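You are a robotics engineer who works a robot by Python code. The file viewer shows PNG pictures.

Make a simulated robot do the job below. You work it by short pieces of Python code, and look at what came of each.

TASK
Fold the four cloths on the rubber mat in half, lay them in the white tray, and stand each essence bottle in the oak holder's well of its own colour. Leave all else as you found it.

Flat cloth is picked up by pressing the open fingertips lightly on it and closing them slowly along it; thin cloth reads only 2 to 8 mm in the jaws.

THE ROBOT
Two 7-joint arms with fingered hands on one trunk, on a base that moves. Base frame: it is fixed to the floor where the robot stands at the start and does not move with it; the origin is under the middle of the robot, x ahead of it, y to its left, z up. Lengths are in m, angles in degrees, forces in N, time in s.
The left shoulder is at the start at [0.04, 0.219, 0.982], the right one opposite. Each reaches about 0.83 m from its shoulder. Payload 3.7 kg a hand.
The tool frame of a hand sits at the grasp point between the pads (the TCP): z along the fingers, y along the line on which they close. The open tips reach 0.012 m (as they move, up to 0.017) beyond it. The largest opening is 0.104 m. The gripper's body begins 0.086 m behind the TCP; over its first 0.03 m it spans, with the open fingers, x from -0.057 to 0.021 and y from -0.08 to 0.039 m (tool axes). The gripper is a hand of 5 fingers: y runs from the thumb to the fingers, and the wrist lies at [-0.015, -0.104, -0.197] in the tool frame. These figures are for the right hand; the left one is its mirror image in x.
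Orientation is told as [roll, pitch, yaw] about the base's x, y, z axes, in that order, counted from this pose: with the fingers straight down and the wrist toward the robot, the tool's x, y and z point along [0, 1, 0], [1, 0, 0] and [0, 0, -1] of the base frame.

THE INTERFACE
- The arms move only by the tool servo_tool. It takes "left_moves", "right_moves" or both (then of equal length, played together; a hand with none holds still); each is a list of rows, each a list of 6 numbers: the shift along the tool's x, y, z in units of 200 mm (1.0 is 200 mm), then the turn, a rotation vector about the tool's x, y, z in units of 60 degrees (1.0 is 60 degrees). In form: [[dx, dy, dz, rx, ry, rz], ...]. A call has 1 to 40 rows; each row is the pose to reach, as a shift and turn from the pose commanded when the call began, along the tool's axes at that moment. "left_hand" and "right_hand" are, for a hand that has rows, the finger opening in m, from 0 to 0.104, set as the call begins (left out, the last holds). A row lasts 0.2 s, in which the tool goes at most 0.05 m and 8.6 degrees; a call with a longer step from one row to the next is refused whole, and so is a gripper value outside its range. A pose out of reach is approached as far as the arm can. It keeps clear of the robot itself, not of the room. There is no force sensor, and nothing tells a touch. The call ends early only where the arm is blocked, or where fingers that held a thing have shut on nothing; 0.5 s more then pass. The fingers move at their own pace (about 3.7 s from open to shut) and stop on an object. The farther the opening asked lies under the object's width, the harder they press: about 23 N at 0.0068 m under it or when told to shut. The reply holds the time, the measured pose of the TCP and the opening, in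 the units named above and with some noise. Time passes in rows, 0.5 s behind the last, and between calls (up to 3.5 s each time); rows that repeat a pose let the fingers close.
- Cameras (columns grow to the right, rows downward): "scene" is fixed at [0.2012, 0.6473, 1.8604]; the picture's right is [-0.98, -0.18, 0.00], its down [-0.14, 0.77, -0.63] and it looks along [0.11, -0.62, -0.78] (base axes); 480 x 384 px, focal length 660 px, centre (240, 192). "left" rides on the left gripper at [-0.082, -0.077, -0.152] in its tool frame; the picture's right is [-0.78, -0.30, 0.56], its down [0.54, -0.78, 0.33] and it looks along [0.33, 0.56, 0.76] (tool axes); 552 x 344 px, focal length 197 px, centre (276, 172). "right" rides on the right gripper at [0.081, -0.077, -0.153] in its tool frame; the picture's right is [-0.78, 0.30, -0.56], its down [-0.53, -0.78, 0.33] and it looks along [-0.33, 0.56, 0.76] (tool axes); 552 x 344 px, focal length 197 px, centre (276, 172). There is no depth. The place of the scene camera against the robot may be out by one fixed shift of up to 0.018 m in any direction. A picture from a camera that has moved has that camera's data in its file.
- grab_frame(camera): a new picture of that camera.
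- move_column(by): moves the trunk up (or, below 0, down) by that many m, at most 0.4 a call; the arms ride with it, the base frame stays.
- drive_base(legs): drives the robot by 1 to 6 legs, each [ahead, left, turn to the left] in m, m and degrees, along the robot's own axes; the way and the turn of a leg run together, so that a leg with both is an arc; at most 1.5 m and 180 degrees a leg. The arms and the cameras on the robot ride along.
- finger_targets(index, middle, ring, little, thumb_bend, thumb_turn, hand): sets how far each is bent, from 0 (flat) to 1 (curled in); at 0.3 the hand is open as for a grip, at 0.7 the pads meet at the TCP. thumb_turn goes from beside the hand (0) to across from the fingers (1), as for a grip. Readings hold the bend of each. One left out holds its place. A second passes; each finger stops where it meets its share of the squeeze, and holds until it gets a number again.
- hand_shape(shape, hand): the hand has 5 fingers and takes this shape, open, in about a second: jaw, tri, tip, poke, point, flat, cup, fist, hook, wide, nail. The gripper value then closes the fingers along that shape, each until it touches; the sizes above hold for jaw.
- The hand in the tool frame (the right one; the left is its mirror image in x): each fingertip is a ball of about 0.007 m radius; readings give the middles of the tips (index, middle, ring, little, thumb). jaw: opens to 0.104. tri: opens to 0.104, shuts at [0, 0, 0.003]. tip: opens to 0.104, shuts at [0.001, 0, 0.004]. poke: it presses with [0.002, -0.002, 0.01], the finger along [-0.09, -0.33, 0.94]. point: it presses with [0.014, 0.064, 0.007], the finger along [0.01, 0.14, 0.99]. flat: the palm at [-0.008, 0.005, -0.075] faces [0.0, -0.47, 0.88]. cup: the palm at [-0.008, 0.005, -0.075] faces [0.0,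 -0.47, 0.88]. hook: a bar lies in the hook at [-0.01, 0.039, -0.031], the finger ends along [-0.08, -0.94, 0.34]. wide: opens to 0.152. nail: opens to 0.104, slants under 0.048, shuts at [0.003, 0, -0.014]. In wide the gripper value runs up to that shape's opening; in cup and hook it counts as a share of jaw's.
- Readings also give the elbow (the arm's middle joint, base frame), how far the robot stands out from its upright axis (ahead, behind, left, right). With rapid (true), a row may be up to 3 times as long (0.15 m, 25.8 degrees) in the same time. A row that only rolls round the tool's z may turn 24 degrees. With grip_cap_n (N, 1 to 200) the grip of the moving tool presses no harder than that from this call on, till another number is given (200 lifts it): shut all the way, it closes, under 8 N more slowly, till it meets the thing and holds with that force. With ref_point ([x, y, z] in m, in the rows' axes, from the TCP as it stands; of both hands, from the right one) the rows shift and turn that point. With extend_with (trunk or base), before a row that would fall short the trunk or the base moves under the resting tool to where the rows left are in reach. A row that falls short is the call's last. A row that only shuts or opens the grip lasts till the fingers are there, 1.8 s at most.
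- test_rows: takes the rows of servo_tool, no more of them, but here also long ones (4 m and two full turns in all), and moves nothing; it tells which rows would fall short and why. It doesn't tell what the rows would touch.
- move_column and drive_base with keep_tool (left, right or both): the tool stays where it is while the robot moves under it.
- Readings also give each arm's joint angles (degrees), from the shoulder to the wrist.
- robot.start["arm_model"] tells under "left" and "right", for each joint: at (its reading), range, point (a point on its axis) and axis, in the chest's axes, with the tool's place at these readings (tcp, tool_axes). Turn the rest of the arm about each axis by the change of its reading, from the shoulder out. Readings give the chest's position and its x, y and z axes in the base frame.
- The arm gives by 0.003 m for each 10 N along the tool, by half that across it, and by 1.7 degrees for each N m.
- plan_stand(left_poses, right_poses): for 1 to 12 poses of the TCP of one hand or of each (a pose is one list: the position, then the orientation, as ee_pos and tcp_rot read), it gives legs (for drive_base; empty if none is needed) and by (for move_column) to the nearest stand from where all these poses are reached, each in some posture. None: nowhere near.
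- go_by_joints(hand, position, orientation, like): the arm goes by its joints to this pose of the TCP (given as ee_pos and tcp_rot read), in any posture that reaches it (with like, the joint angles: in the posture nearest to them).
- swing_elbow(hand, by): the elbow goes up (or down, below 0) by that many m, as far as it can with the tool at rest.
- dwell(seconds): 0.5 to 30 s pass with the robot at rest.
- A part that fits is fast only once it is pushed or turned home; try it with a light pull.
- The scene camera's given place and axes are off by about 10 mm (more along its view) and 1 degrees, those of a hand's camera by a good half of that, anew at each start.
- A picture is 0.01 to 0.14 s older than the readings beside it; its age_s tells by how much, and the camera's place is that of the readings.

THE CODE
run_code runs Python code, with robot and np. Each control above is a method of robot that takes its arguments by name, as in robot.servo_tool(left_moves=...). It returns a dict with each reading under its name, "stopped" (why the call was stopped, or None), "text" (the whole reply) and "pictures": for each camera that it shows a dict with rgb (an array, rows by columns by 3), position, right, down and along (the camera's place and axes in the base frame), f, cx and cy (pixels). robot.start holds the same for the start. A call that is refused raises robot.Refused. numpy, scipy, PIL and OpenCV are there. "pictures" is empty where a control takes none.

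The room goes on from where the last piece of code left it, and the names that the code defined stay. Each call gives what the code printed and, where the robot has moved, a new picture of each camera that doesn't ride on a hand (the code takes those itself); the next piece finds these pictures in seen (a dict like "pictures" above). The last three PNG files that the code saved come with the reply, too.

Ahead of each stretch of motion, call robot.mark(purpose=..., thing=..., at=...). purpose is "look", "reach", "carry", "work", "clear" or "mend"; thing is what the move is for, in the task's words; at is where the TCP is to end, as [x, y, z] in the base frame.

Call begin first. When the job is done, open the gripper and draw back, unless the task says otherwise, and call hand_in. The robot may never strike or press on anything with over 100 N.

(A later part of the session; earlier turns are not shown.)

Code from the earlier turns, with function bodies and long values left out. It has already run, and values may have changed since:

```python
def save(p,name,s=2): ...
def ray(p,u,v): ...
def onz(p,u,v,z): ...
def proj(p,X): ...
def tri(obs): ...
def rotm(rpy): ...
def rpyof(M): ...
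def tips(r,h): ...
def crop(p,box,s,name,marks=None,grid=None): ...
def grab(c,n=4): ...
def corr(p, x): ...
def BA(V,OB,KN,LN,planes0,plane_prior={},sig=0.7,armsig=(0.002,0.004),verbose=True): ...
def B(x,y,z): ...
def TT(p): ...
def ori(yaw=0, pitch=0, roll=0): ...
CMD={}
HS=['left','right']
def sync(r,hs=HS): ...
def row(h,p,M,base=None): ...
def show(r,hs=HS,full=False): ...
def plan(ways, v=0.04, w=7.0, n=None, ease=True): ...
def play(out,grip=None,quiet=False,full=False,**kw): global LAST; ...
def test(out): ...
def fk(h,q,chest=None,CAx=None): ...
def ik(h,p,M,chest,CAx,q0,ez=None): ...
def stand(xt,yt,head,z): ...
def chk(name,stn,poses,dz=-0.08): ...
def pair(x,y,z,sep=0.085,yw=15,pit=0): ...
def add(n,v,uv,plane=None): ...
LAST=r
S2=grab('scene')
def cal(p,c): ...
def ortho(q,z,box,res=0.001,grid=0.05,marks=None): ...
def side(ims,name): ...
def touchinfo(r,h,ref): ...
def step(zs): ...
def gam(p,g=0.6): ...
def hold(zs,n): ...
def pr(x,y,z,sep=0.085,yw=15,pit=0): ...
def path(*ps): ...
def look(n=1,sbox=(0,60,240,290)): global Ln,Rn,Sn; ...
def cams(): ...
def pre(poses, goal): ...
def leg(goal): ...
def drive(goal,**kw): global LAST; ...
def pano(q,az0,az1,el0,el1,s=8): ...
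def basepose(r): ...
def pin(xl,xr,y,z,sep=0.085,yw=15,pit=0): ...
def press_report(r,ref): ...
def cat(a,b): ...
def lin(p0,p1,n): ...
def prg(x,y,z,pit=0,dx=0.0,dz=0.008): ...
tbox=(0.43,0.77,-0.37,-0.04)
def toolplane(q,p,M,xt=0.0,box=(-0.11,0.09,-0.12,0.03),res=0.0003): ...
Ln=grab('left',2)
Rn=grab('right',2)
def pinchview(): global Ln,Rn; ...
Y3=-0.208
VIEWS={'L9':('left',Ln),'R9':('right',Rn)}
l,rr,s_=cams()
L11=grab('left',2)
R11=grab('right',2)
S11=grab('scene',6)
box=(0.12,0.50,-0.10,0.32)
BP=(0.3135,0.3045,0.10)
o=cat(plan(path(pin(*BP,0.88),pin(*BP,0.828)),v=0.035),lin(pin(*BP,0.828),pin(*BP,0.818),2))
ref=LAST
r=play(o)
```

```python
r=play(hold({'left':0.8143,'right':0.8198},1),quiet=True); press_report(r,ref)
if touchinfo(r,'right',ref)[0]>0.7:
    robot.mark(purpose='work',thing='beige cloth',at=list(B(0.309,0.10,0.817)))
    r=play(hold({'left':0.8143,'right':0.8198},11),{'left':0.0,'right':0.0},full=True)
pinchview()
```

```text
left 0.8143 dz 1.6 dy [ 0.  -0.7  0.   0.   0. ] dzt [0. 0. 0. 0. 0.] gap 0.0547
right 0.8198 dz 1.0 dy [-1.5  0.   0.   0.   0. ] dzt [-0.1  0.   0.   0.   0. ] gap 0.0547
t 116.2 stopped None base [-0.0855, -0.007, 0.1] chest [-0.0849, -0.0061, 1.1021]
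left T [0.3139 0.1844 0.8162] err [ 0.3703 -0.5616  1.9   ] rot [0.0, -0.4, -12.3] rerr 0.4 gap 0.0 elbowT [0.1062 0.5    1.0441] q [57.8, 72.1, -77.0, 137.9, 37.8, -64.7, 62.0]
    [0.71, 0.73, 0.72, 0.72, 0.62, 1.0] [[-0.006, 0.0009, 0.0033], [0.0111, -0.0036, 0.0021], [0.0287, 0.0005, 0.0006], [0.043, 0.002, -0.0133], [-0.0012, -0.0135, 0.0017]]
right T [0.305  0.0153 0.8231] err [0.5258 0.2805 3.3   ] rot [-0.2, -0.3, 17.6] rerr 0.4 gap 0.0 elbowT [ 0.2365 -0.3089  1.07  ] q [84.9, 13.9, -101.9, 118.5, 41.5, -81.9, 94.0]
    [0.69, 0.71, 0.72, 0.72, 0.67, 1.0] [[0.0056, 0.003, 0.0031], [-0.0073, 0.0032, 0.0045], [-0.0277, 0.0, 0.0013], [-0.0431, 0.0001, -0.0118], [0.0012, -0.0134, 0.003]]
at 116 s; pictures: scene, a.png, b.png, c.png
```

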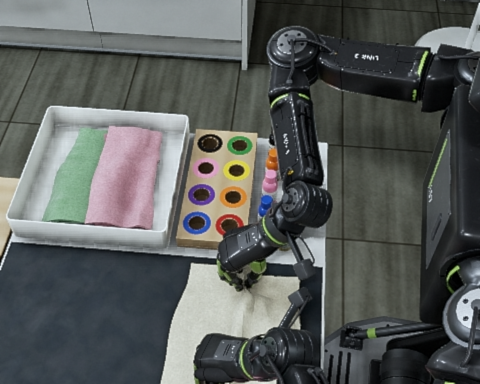

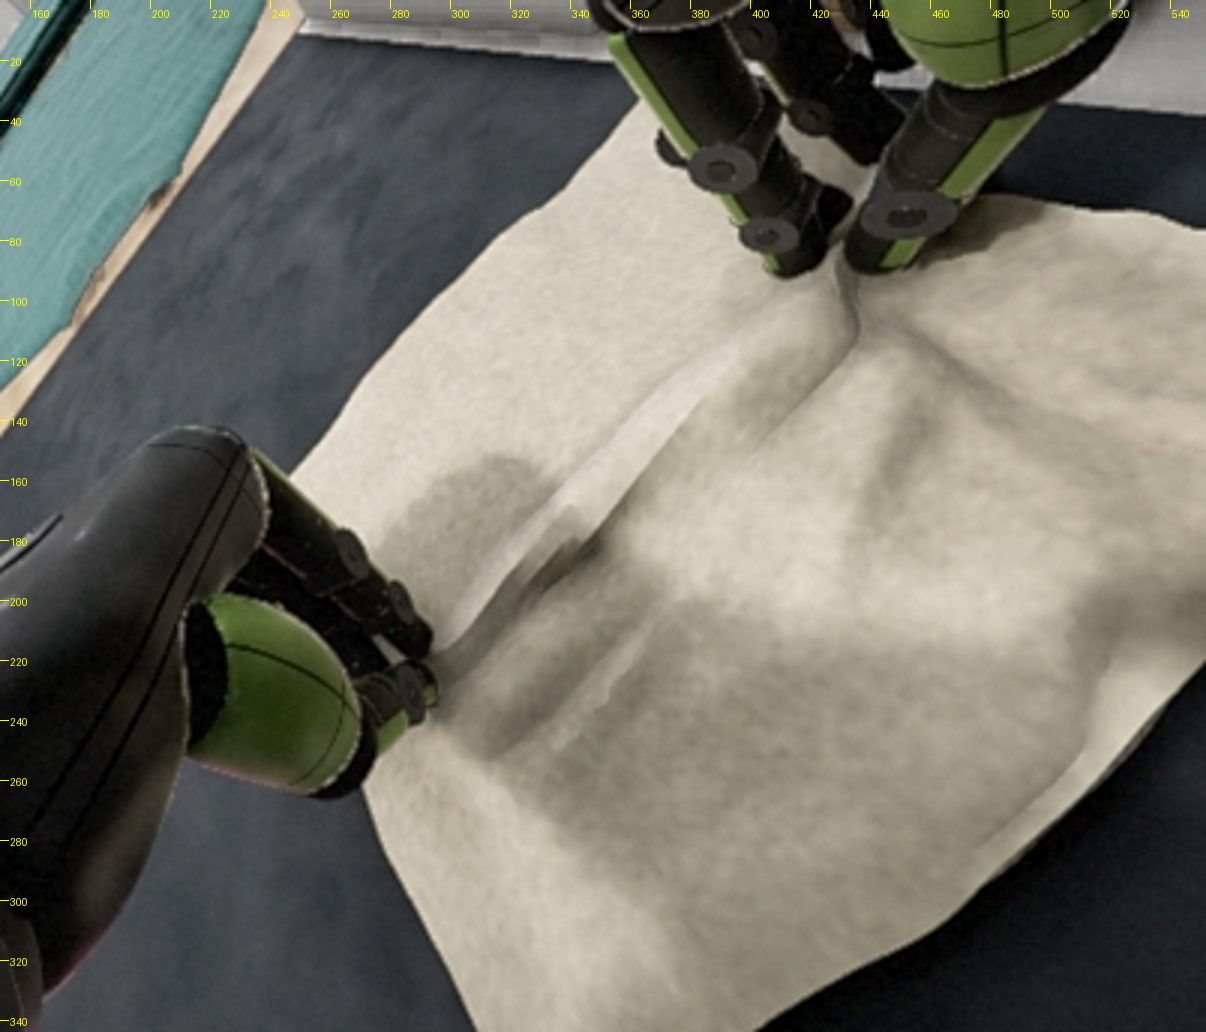

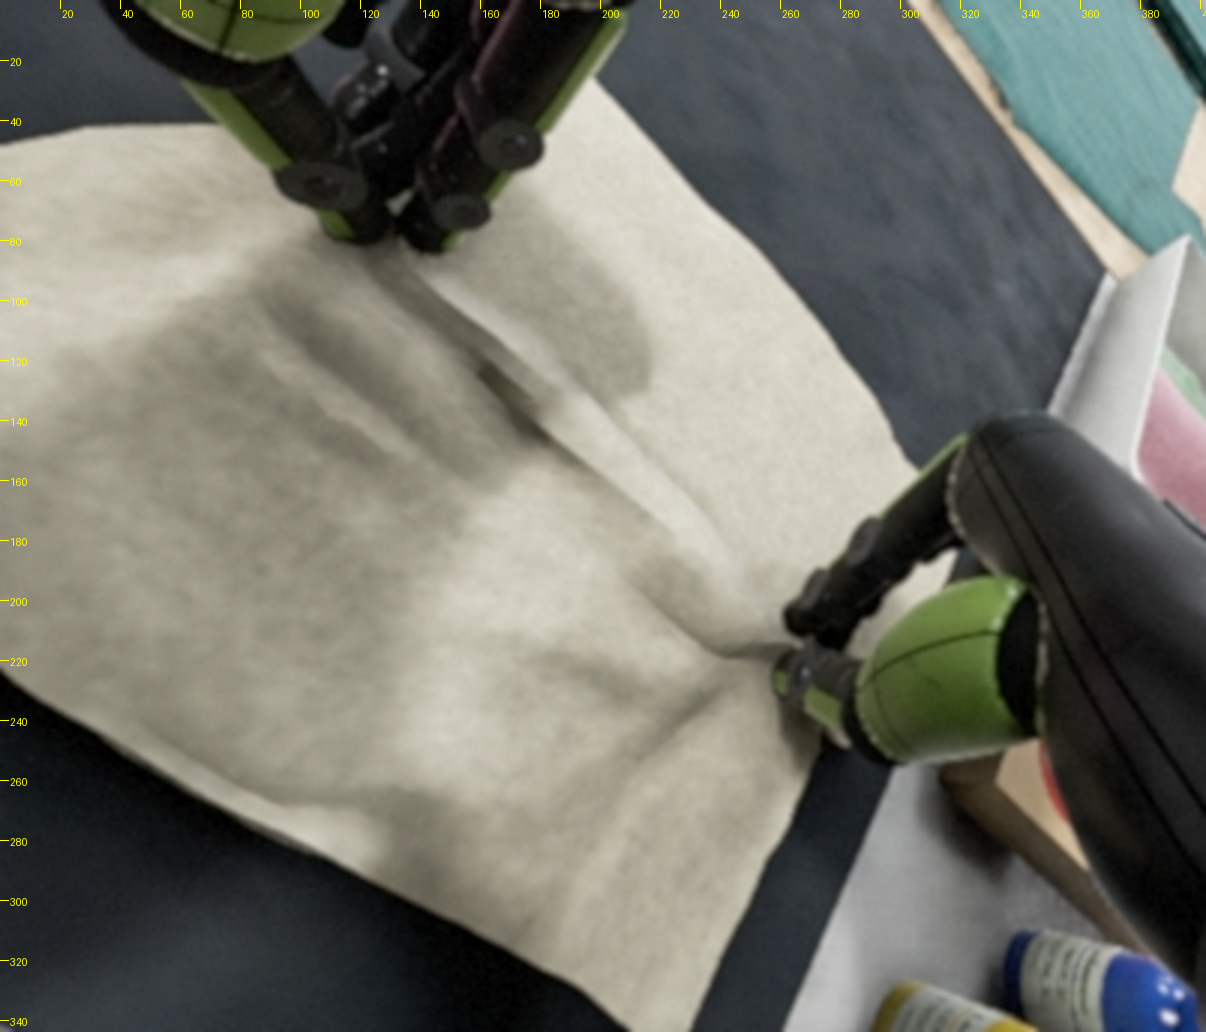

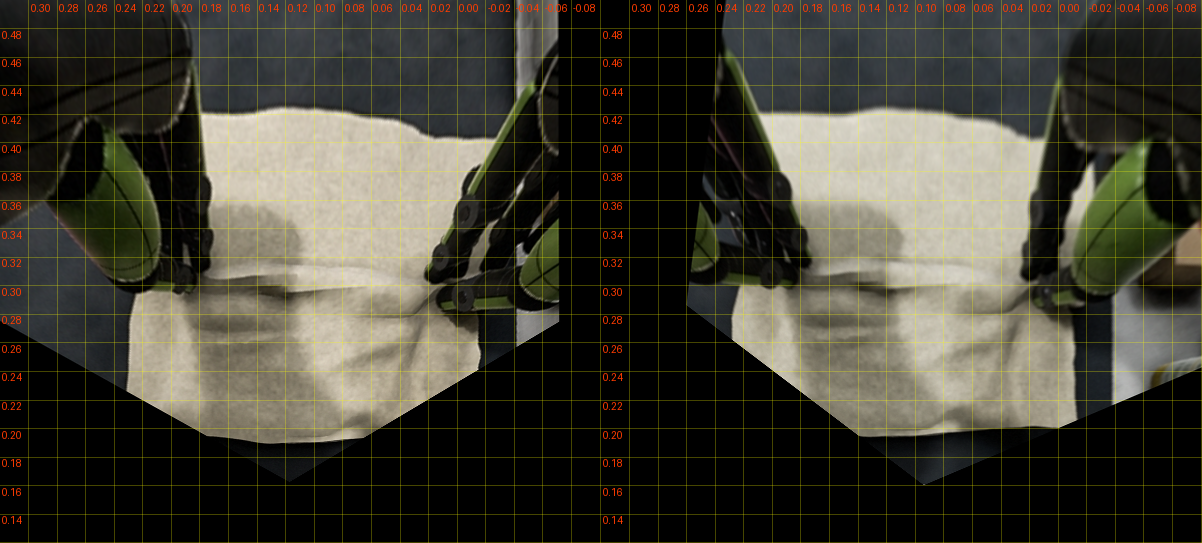

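```python
r=play(lin(dict(CMD),pin(0.315,0.306,0.10,0.858),4),full=True)
pinchview()
```

```text
t 117.4 stopped None base [-0.0855, -0.007, 0.1] chest [-0.0839, -0.0056, 1.1021]
left T [0.315  0.1852 0.8537] err [-0.0453  0.2347 -0.3   ] rot [0.1, -0.2, -12.3] rerr 0.2 gap 0.0 elbowT [0.1063 0.5019 1.057 ] q [62.6, 73.0, -73.1, 140.0, 46.3, -69.0, 59.5]
    [0.71, 0.73, 0.72, 0.72, 0.62, 1.0] [[-0.006, 0.0009, 0.0033], [0.0111, -0.0036, 0.0021], [0.0287, 0.0005, 0.0006], [0.043, 0.002, -0.0133], [-0.0012, -0.0135, 0.0017]]
right T [0.3058 0.0146 0.8617] err [-0.2377 -0.396   0.2   ] rot [-0.3, -0.2, 17.6] rerr 0.4 gap 0.0 elbowT [ 0.2361 -0.312   1.0911] q [88.3, 14.6, -97.3, 120.2, 47.3, -84.6, 92.1]
    [0.69, 0.71, 0.72, 0.72, 0.67, 1.0] [[0.0056, 0.003, 0.0031], [-0.0073, 0.0032, 0.0045], [-0.0277, 0.0, 0.0013], [-0.0431, 0.0001, -0.0118], [0.0014, -0.0126, 0.0034]]
at 118 s; pictures: scene, a.png, b.png, c.png
```

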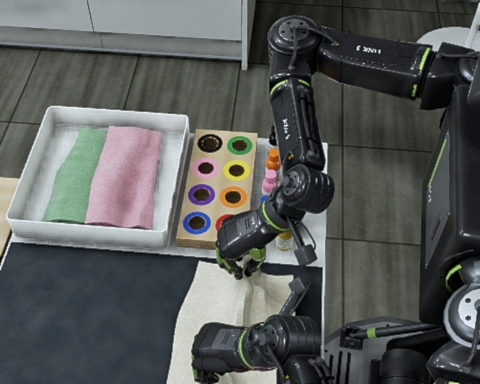

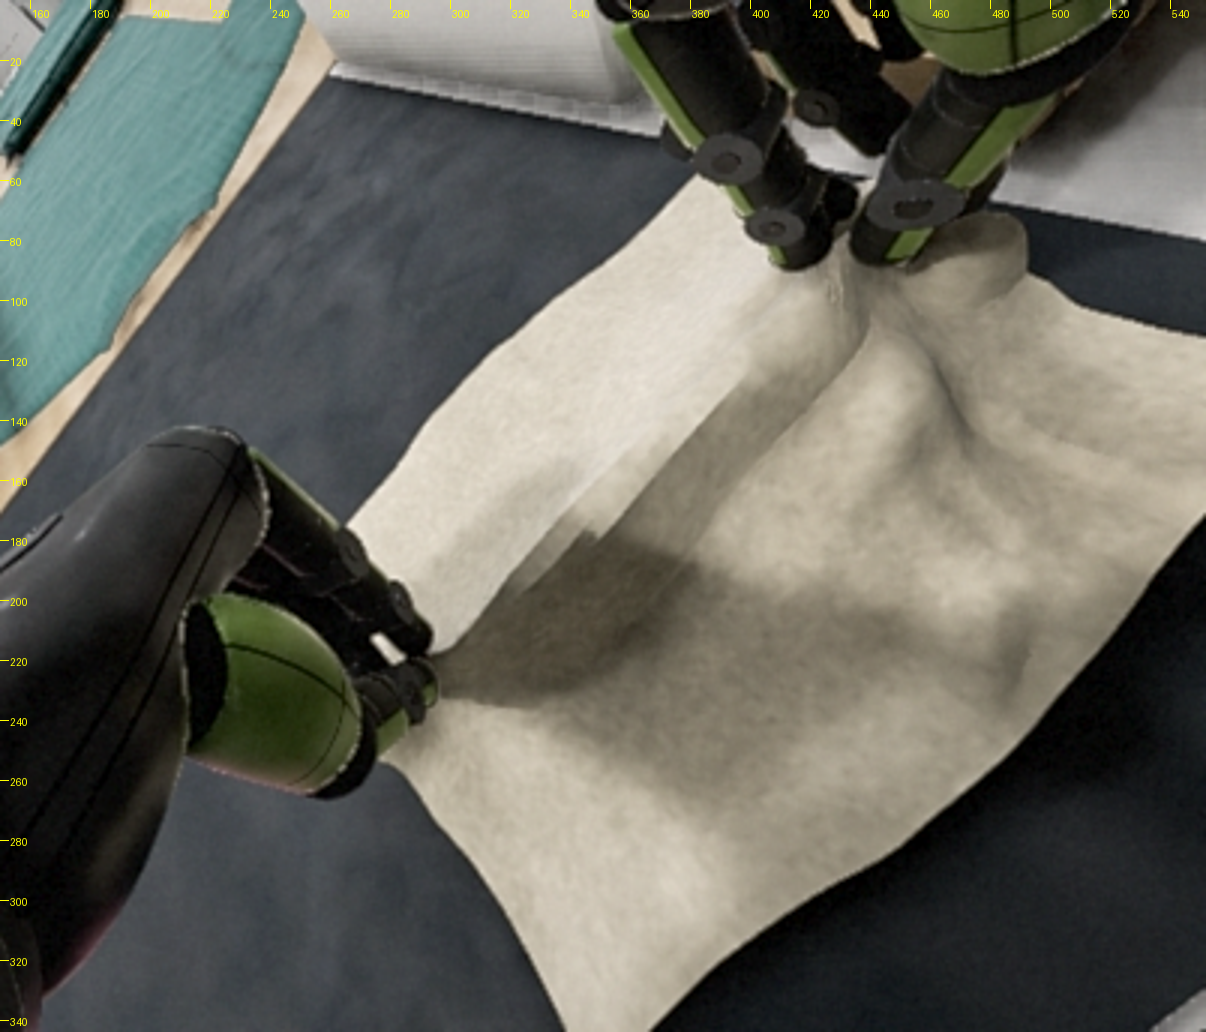

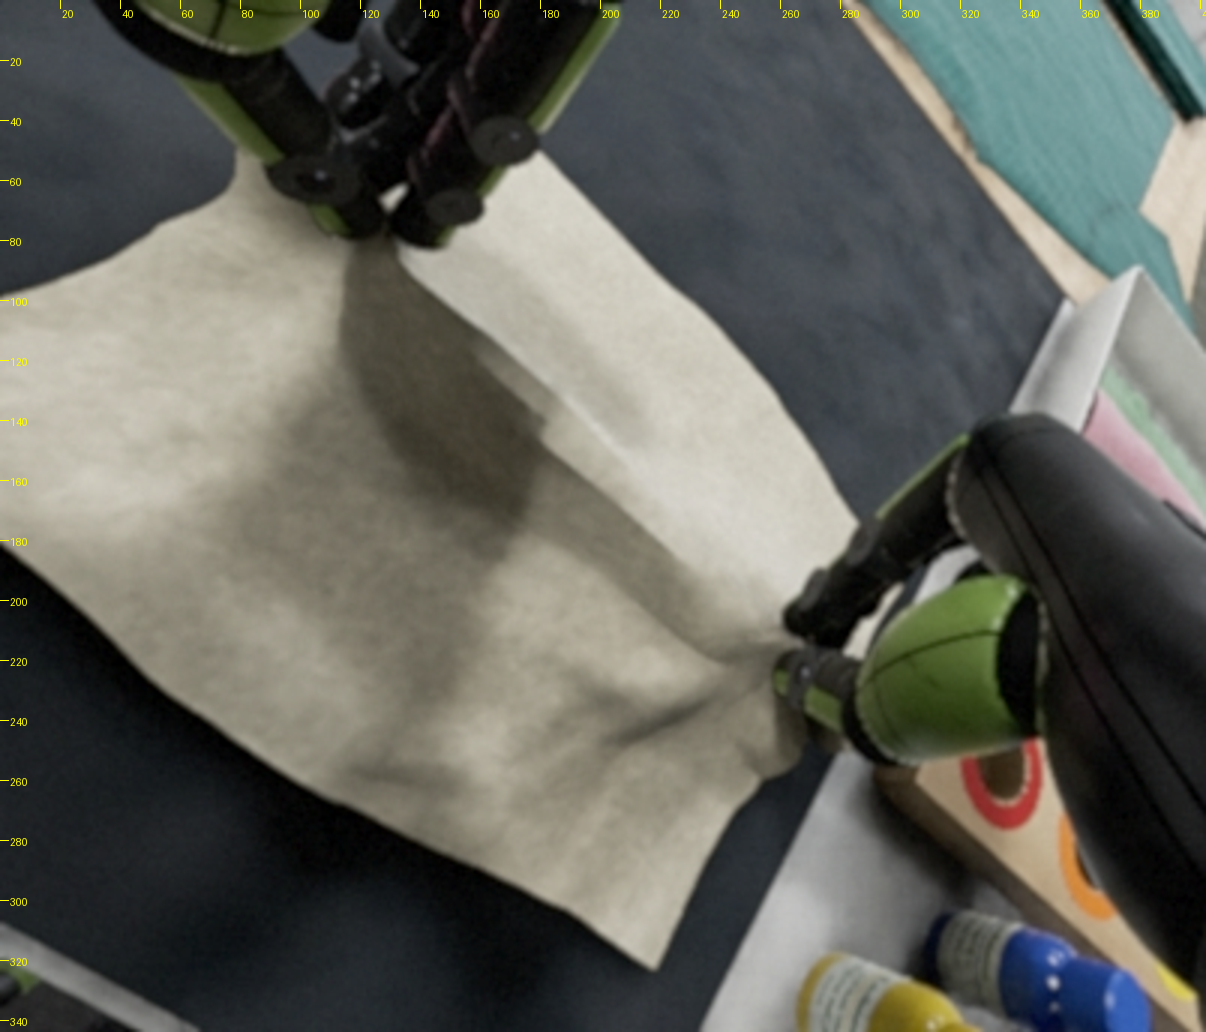

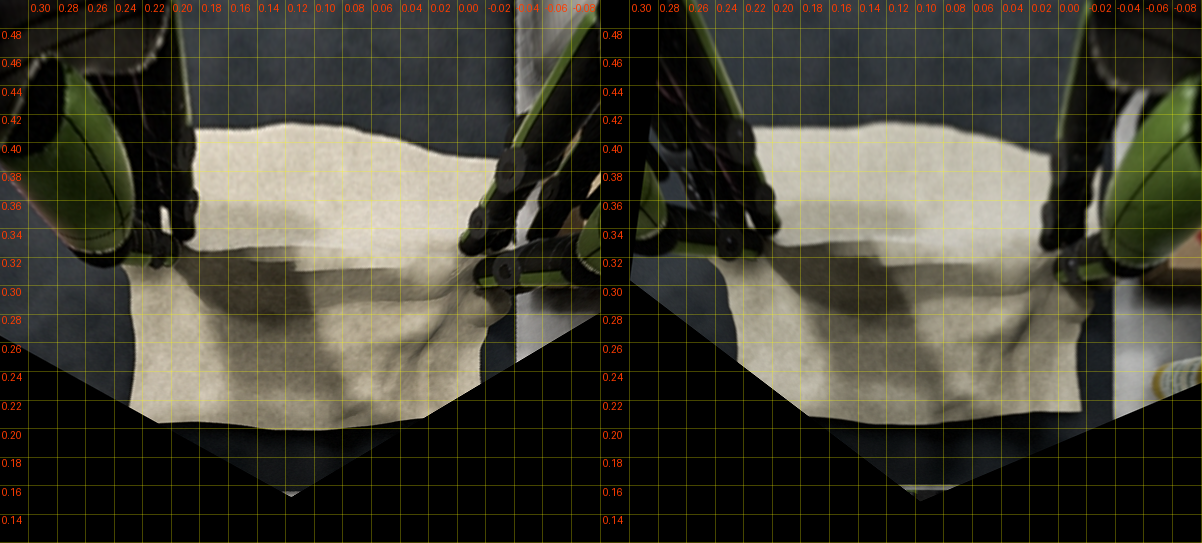

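```python
robot.mark(purpose='work',thing='beige cloth',at=list(B(0.34,0.10,0.985)))
o=plan(path(pin(0.325,0.317,0.10,0.93),pin(0.355,0.348,0.10,0.995,pit=2)),v=0.025); t=test(o)
r=play(o)
robot.mark(purpose='carry',thing='beige cloth',at=list(B(0.515,Y3,0.85)))
o=plan(path(pr(0.48,0.02,1.012,pit=9),pr(0.625,Y3,1.008,pit=20)),v=0.03); t=test(o)
if 'every row' in t['text']: r=play(o,full=True)
look()
```

```text
every row is in reach
left fingertips at the last pose, as now bent (base frame): [[0.333, 0.213, 0.988], [0.333, 0.231, 0.989], [0.34, 0.247, 0.991], [0.345, 0.261, 1.004], [0.321, 0.221, 0.988]]
right fingertips at the last pose, as now bent (base frame): [[0.346, 0.056, 0.995], [0.35, 0.044, 0.994], [0.354, 0.023, 0.998], [0.359, 0.009, 1.011], [0.333, 0.046, 0.994]]
t 119.6 stopped None base [-0.0855, -0.007, 0.1] chest [-0.0836, -0.0052, 1.1028]
left T [0.3553 0.1851 0.9913] err [0.3433 0.1227 0.3   ] rot [0.6, -2.3, -11.6] rerr 0.4 gap 0.0 elbowT [0.1421 0.4864 1.0932] q [81.6, 67.3, -61.3, 131.9, 70.5, -83.6, 50.6]
right T [0.3477 0.0152 0.9985] err [-0.2672  0.2386  0.    ] rot [-0.7, -2.0, 18.2] rerr 0.3 gap 0.0 elbowT [ 0.2287 -0.3144  1.1689] q [101.9, 15.2, -84.4, 111.5, 65.5, -86.6, 78.8]
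every row is in reach
left fingertips at the last pose, as now bent (base frame): [[0.634, -0.066, 1.002], [0.632, -0.049, 1.003], [0.638, -0.033, 1.007], [0.637, -0.019, 1.022], [0.621, -0.059, 0.998]]
right fingertips at the last pose, as now bent (base frame): [[0.653, -0.223, 1.01], [0.658, -0.235, 1.011], [0.661, -0.256, 1.015], [0.662, -0.27, 1.029], [0.64, -0.234, 1.005]]
t 124.1 stopped None base [-0.0855, -0.007, 0.1] chest [-0.0816, -0.0085, 1.1026]
left T [ 0.6248 -0.1241  1.005 ] err [-0.233  -1.0651  1.    ] rot [5.8, -19.4, -10.4] rerr 0.4 gap 0.0 elbowT [0.2874 0.1503 1.1119] q [90.8, -2.7, -77.5, 49.0, 38.9, -61.5, 47.5]
    [0.71, 0.73, 0.72, 0.72, 0.63, 1.0] [[-0.0067, -0.0001, 0.0034], [0.0106, -0.0032, 0.0029], [0.0287, 0.0005, 0.0006], [0.043, 0.002, -0.0133], [-0.001, -0.0133, 0.0021]]
right T [ 0.6245 -0.2942  1.0128] err [-0.5299 -1.1767  1.3   ] rot [-5.7, -19.6, 21.6] rerr 0.4 gap 0.0 elbowT [ 0.1837 -0.4154  1.118 ] q [92.5, 35.5, -81.4, 61.8, 74.8, -43.9, 7.9]
    [0.68, 0.7, 0.72, 0.72, 0.67, 1.0] [[0.0057, 0.004, 0.0035], [-0.0072, 0.003, 0.0055], [-0.0277, 0.0, 0.0013], [-0.0431, 0.0001, -0.0118], [0.0019, -0.0127, 0.0036]]
at 124 s; pictures: scene, a.png, b.png, c.png
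```

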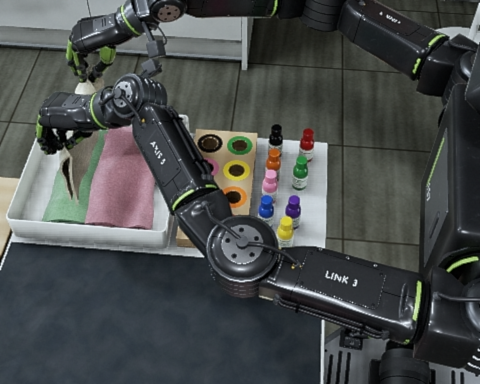

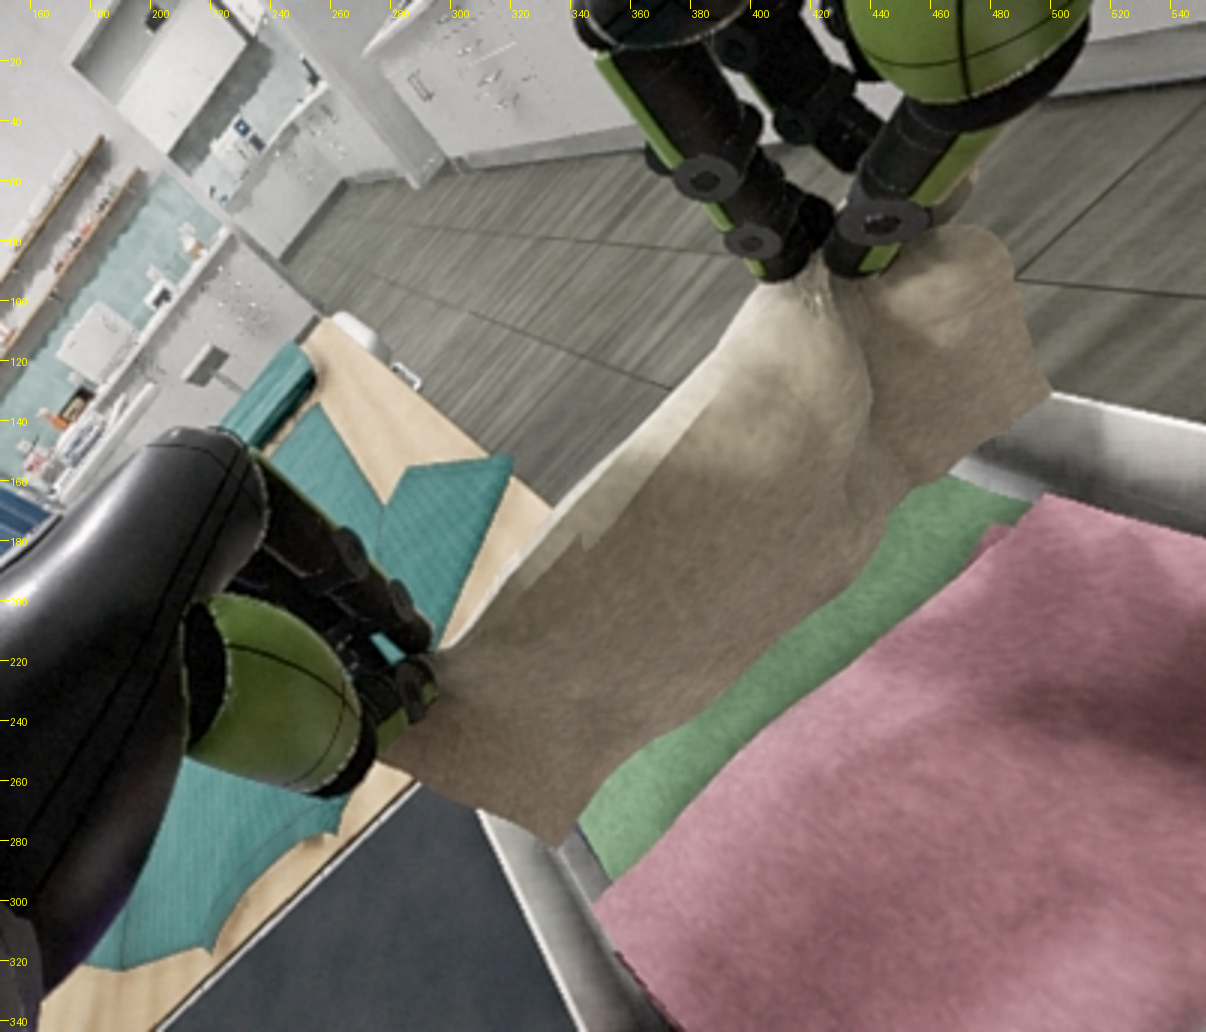

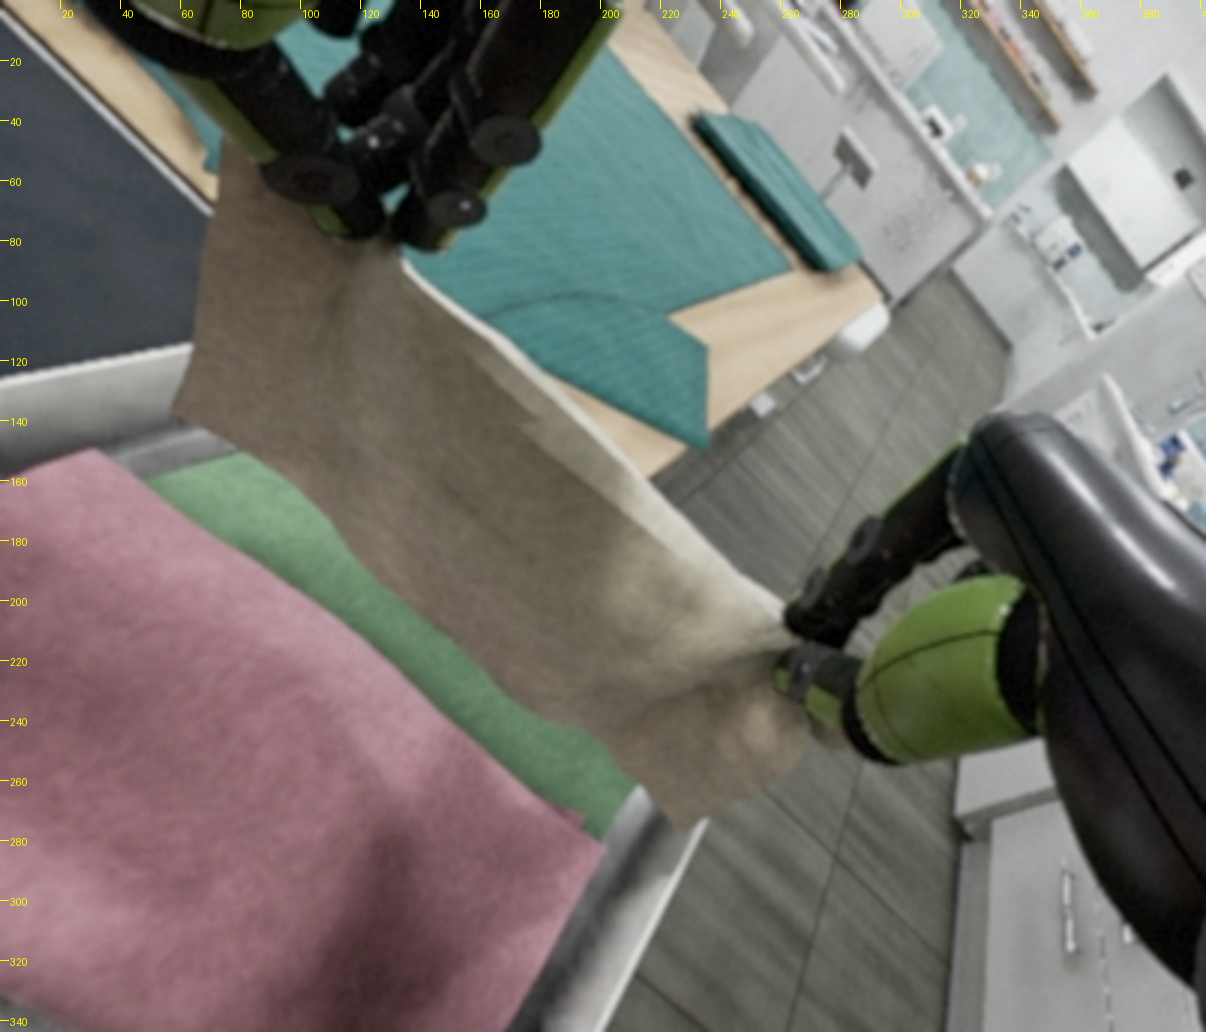

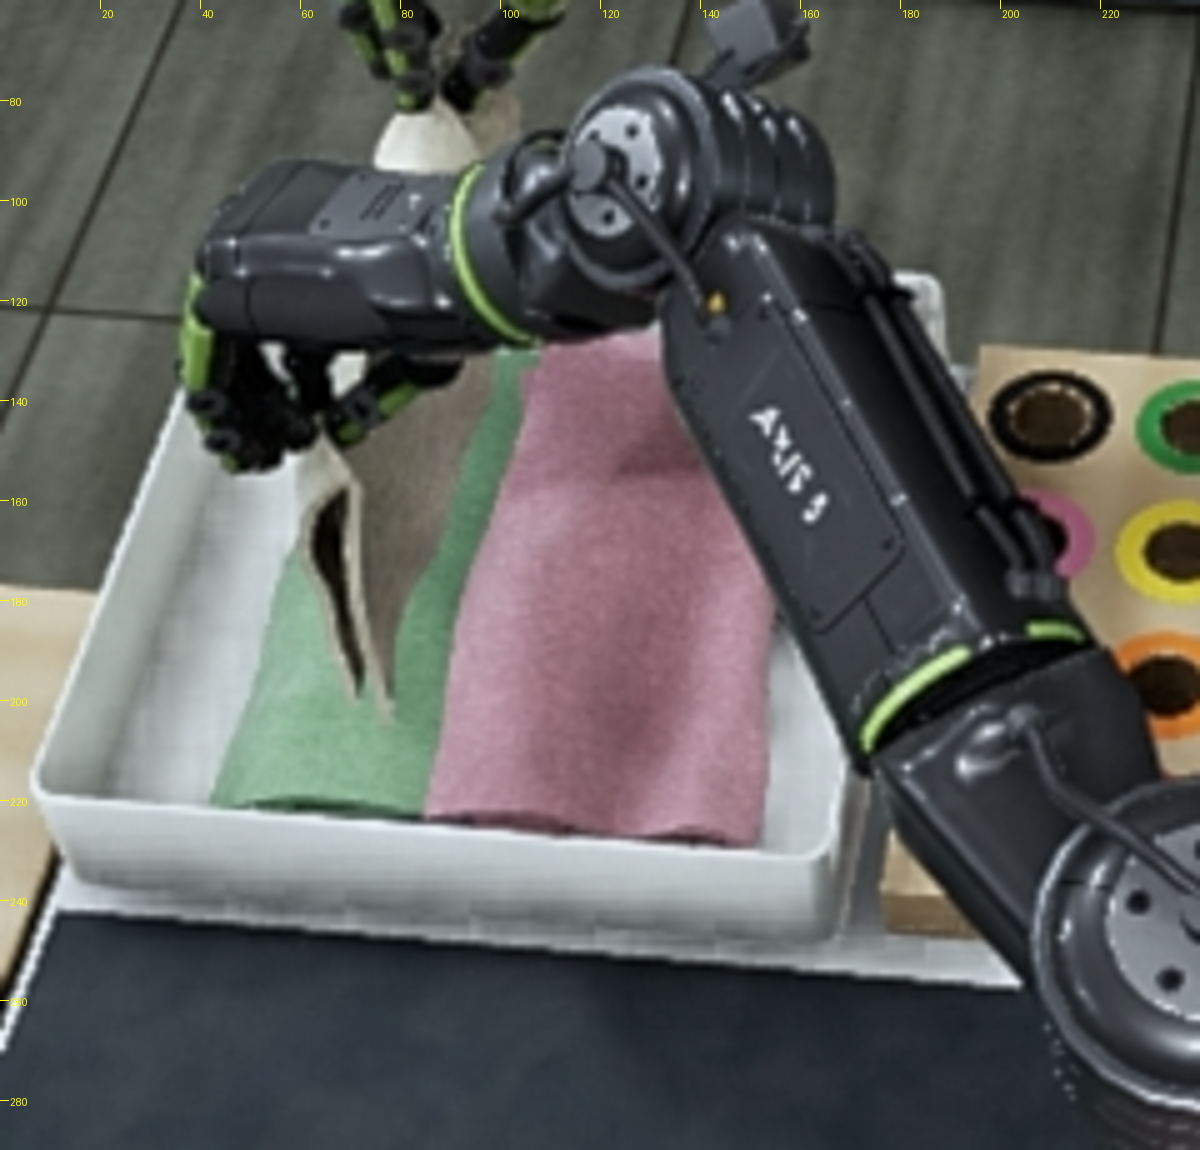

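```python
l,rr,s_=cams()
for n,o in {'nl':[(l,336,283),(rr,57,137),(s_,77.5,204.5)],'nr':[(l,501,131),(rr,227,277)],'m':[(l,430,196),(rr,168,232)],'pink fl':[(l,348,304),(rr,32,149)],'pink fr':[(l,498,164),(rr,202,282),(s_,109,126)]}.items():
    p,e=tri(o); print(n,TT(p),e)
```

```text
nl [ 0.6151 -0.0897  0.8747] [0.0031, 0.0022, 0.0009]
nr [ 0.6105 -0.3313  0.895 ] [0.0024, 0.0024]
m [ 0.6131 -0.2431  0.8828] [0.001, 0.001]
pink fl [ 0.5994 -0.0815  0.8509] [0.004, 0.004]
pink fr [ 0.6139 -0.3249  0.8397] [0.0016, 0.0024, 0.0008]
at 124 s; pictures: none, as the robot has not moved
```

```python
for h in HS: CMD[h]=(CMD[h][0]+B(0,-0.001,0.001),CMD[h][1])
Y4=-0.204
o=plan(path(prg(0.645,Y4,0.978,23),prg(0.65,Y4,0.948,24),prg(0.618,Y4,0.932,22,-0.001,0.007),prg(0.58,Y4,0.907,20,-0.003,0.005),prg(0.545,Y4,0.877,18,-0.005,0.002),prg(0.52,Y4,0.849,15,-0.006,0)),v=0.019)
t=test(o)
if 'every row' in t['text']: r=play(o,full=True)
look()
```

```text
every row is in reach
left fingertips at the last pose, as now bent (base frame): [[0.523, -0.073, 0.841], [0.523, -0.055, 0.841], [0.528, -0.039, 0.846], [0.529, -0.025, 0.86], [0.512, -0.065, 0.839]]
right fingertips at the last pose, as now bent (base frame): [[0.555, -0.228, 0.85], [0.559, -0.239, 0.849], [0.563, -0.261, 0.854], [0.565, -0.275, 0.868], [0.541, -0.238, 0.846]]
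t 127.7 stopped None base [-0.0855, -0.007, 0.1] chest [-0.0822, -0.0086, 1.1028]
left T [ 0.514  -0.1179  0.8441] err [ 0.0282  1.0637 -0.9   ] rot [4.0, -14.6, -9.7] rerr 0.2 gap 0.0 elbowT [0.2838 0.2058 1.0261] q [75.6, 7.5, -87.4, 79.4, 25.9, -70.2, 71.4]
    [0.71, 0.73, 0.72, 0.72, 0.63, 1.0] [[-0.0067, -0.0001, 0.0034], [0.0106, -0.0032, 0.0029], [0.0287, 0.0005, 0.0006], [0.043, 0.002, -0.0133], [-0.001, -0.0133, 0.0021]]
right T [ 0.5261 -0.289   0.8531] err [0.0997 0.0191 0.6   ] rot [-3.9, -14.6, 21.0] rerr 0.2 gap 0.0 elbowT [ 0.1231 -0.4693  1.0519] q [75.9, 49.6, -84.4, 88.2, 53.1, -38.1, 31.4]
    [0.69, 0.7, 0.72, 0.72, 0.67, 1.0] [[0.0064, 0.0021, 0.0034], [-0.0065, 0.0028, 0.0051], [-0.0277, 0.0, 0.0013], [-0.0431, 0.0001, -0.0118], [0.0013, -0.0135, 0.0055]]
at 128 s; pictures: scene, a.png, b.png, c.png
```

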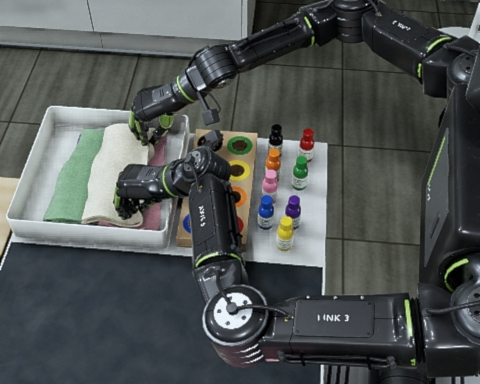

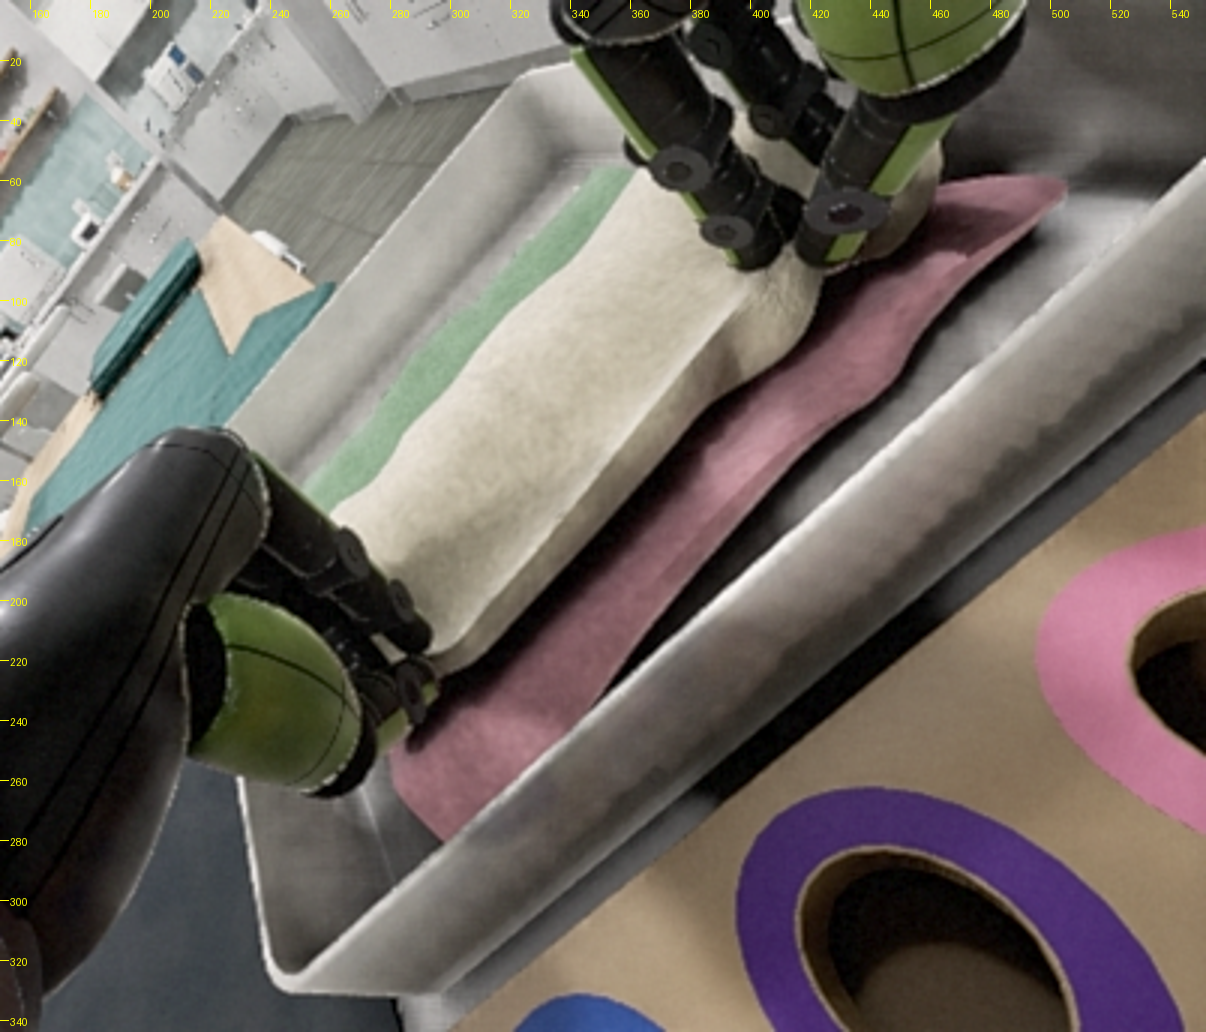

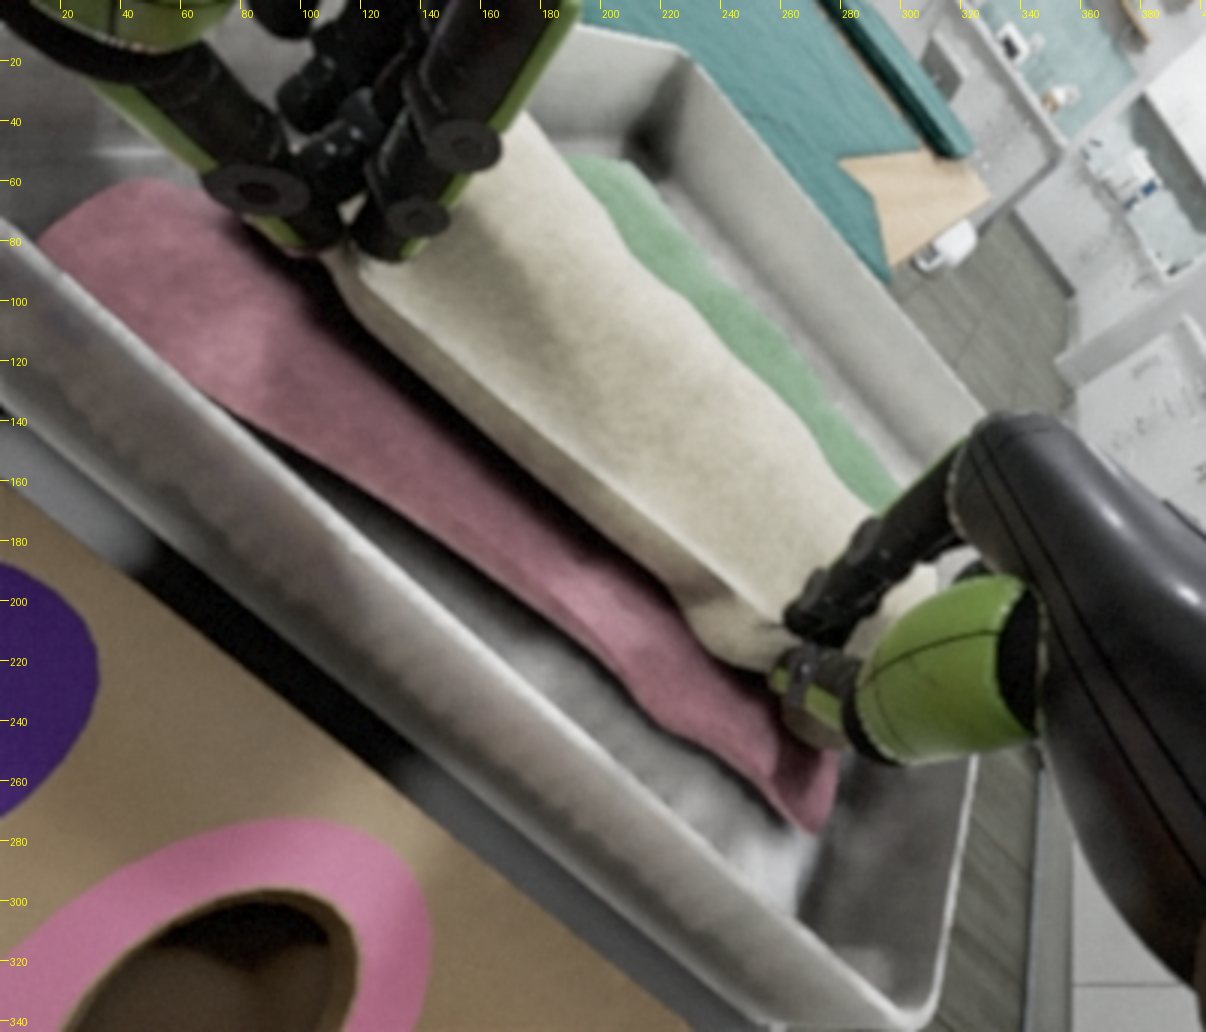

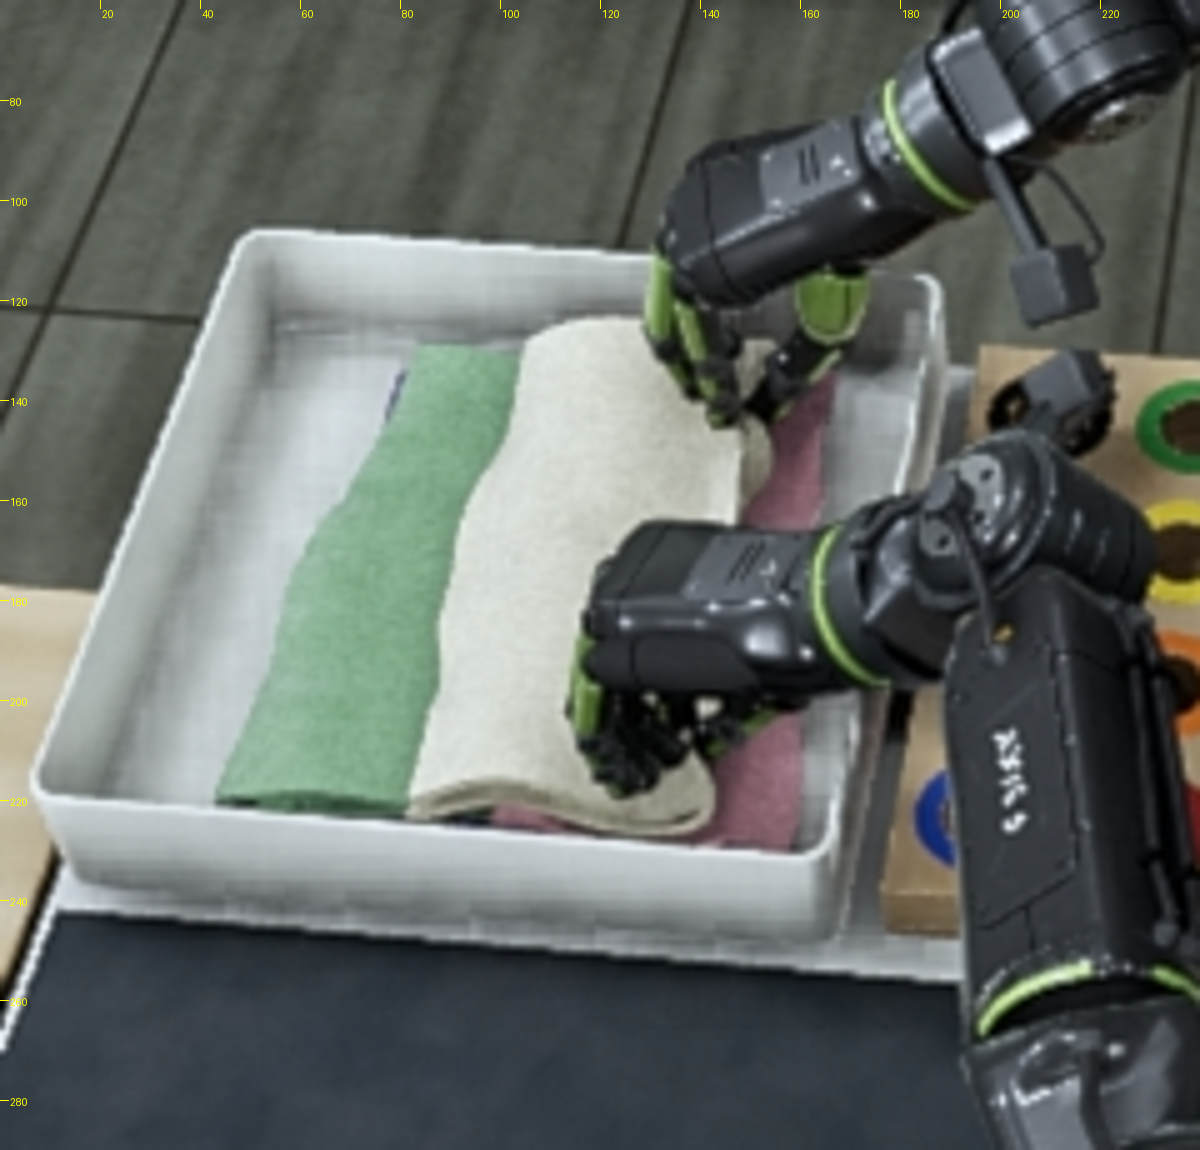

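```python
robot.mark(purpose='clear',thing='beige cloth',at=list(B(0.49,Y4,0.96)))
o=plan(path(prg(0.517,Y4,0.858,15,-0.005,0)),n=4,ease=False)
r=play(o,{'left':0.035,'right':0.035},quiet=True)
print(r['left_finger_gap'],r['right_finger_gap'])
o=plan(path(pr(0.512,Y4,0.905,pit=11),pr(0.47,Y4+0.02,0.965,pit=3)),v=0.03)
r=play(o,{'left':0.055,'right':0.055})
look(3); VIEWS['L12']=('left',Ln); VIEWS['R12']=('right',Rn)
l,rr,s_=cams()
crop(gam(Ln,0.9),(250,40,500,260),5,'a.png',None,20);crop(gam(Rn,0.9),(90,70,330,290),5,'b.png',None,20)
side([ortho(l,0.83,tbox,0.0007,0.02),ortho(rr,0.83,tbox,0.0007,0.02),ortho(s_,0.83,tbox,0.0007,0.02)],'c.png')
```

```text
0.0346 0.0367
t 131.0 stopped None base [-0.0855, -0.007, 0.1] chest [-0.0821, -0.0085, 1.1024]
left T [ 0.4699 -0.0981  0.9596] err [-0.1154  0.9464 -1.4   ] rot [0.8, -3.1, -9.2] rerr 0.2 gap 0.0547 elbowT [0.2936 0.2239 1.09  ] q [86.7, 10.8, -76.4, 86.8, 49.2, -85.5, 63.0]
right T [ 0.47   -0.269   0.9683] err [ 0.0058 -0.011  -0.2   ] rot [-1.0, -3.1, 20.5] rerr 0.4 gap 0.0533 elbowT [ 0.1224 -0.4753  1.1161] q [92.9, 51.1, -83.2, 95.9, 74.2, -62.9, 27.3]
at 131 s; pictures: scene, a.png, b.png, c.png
```

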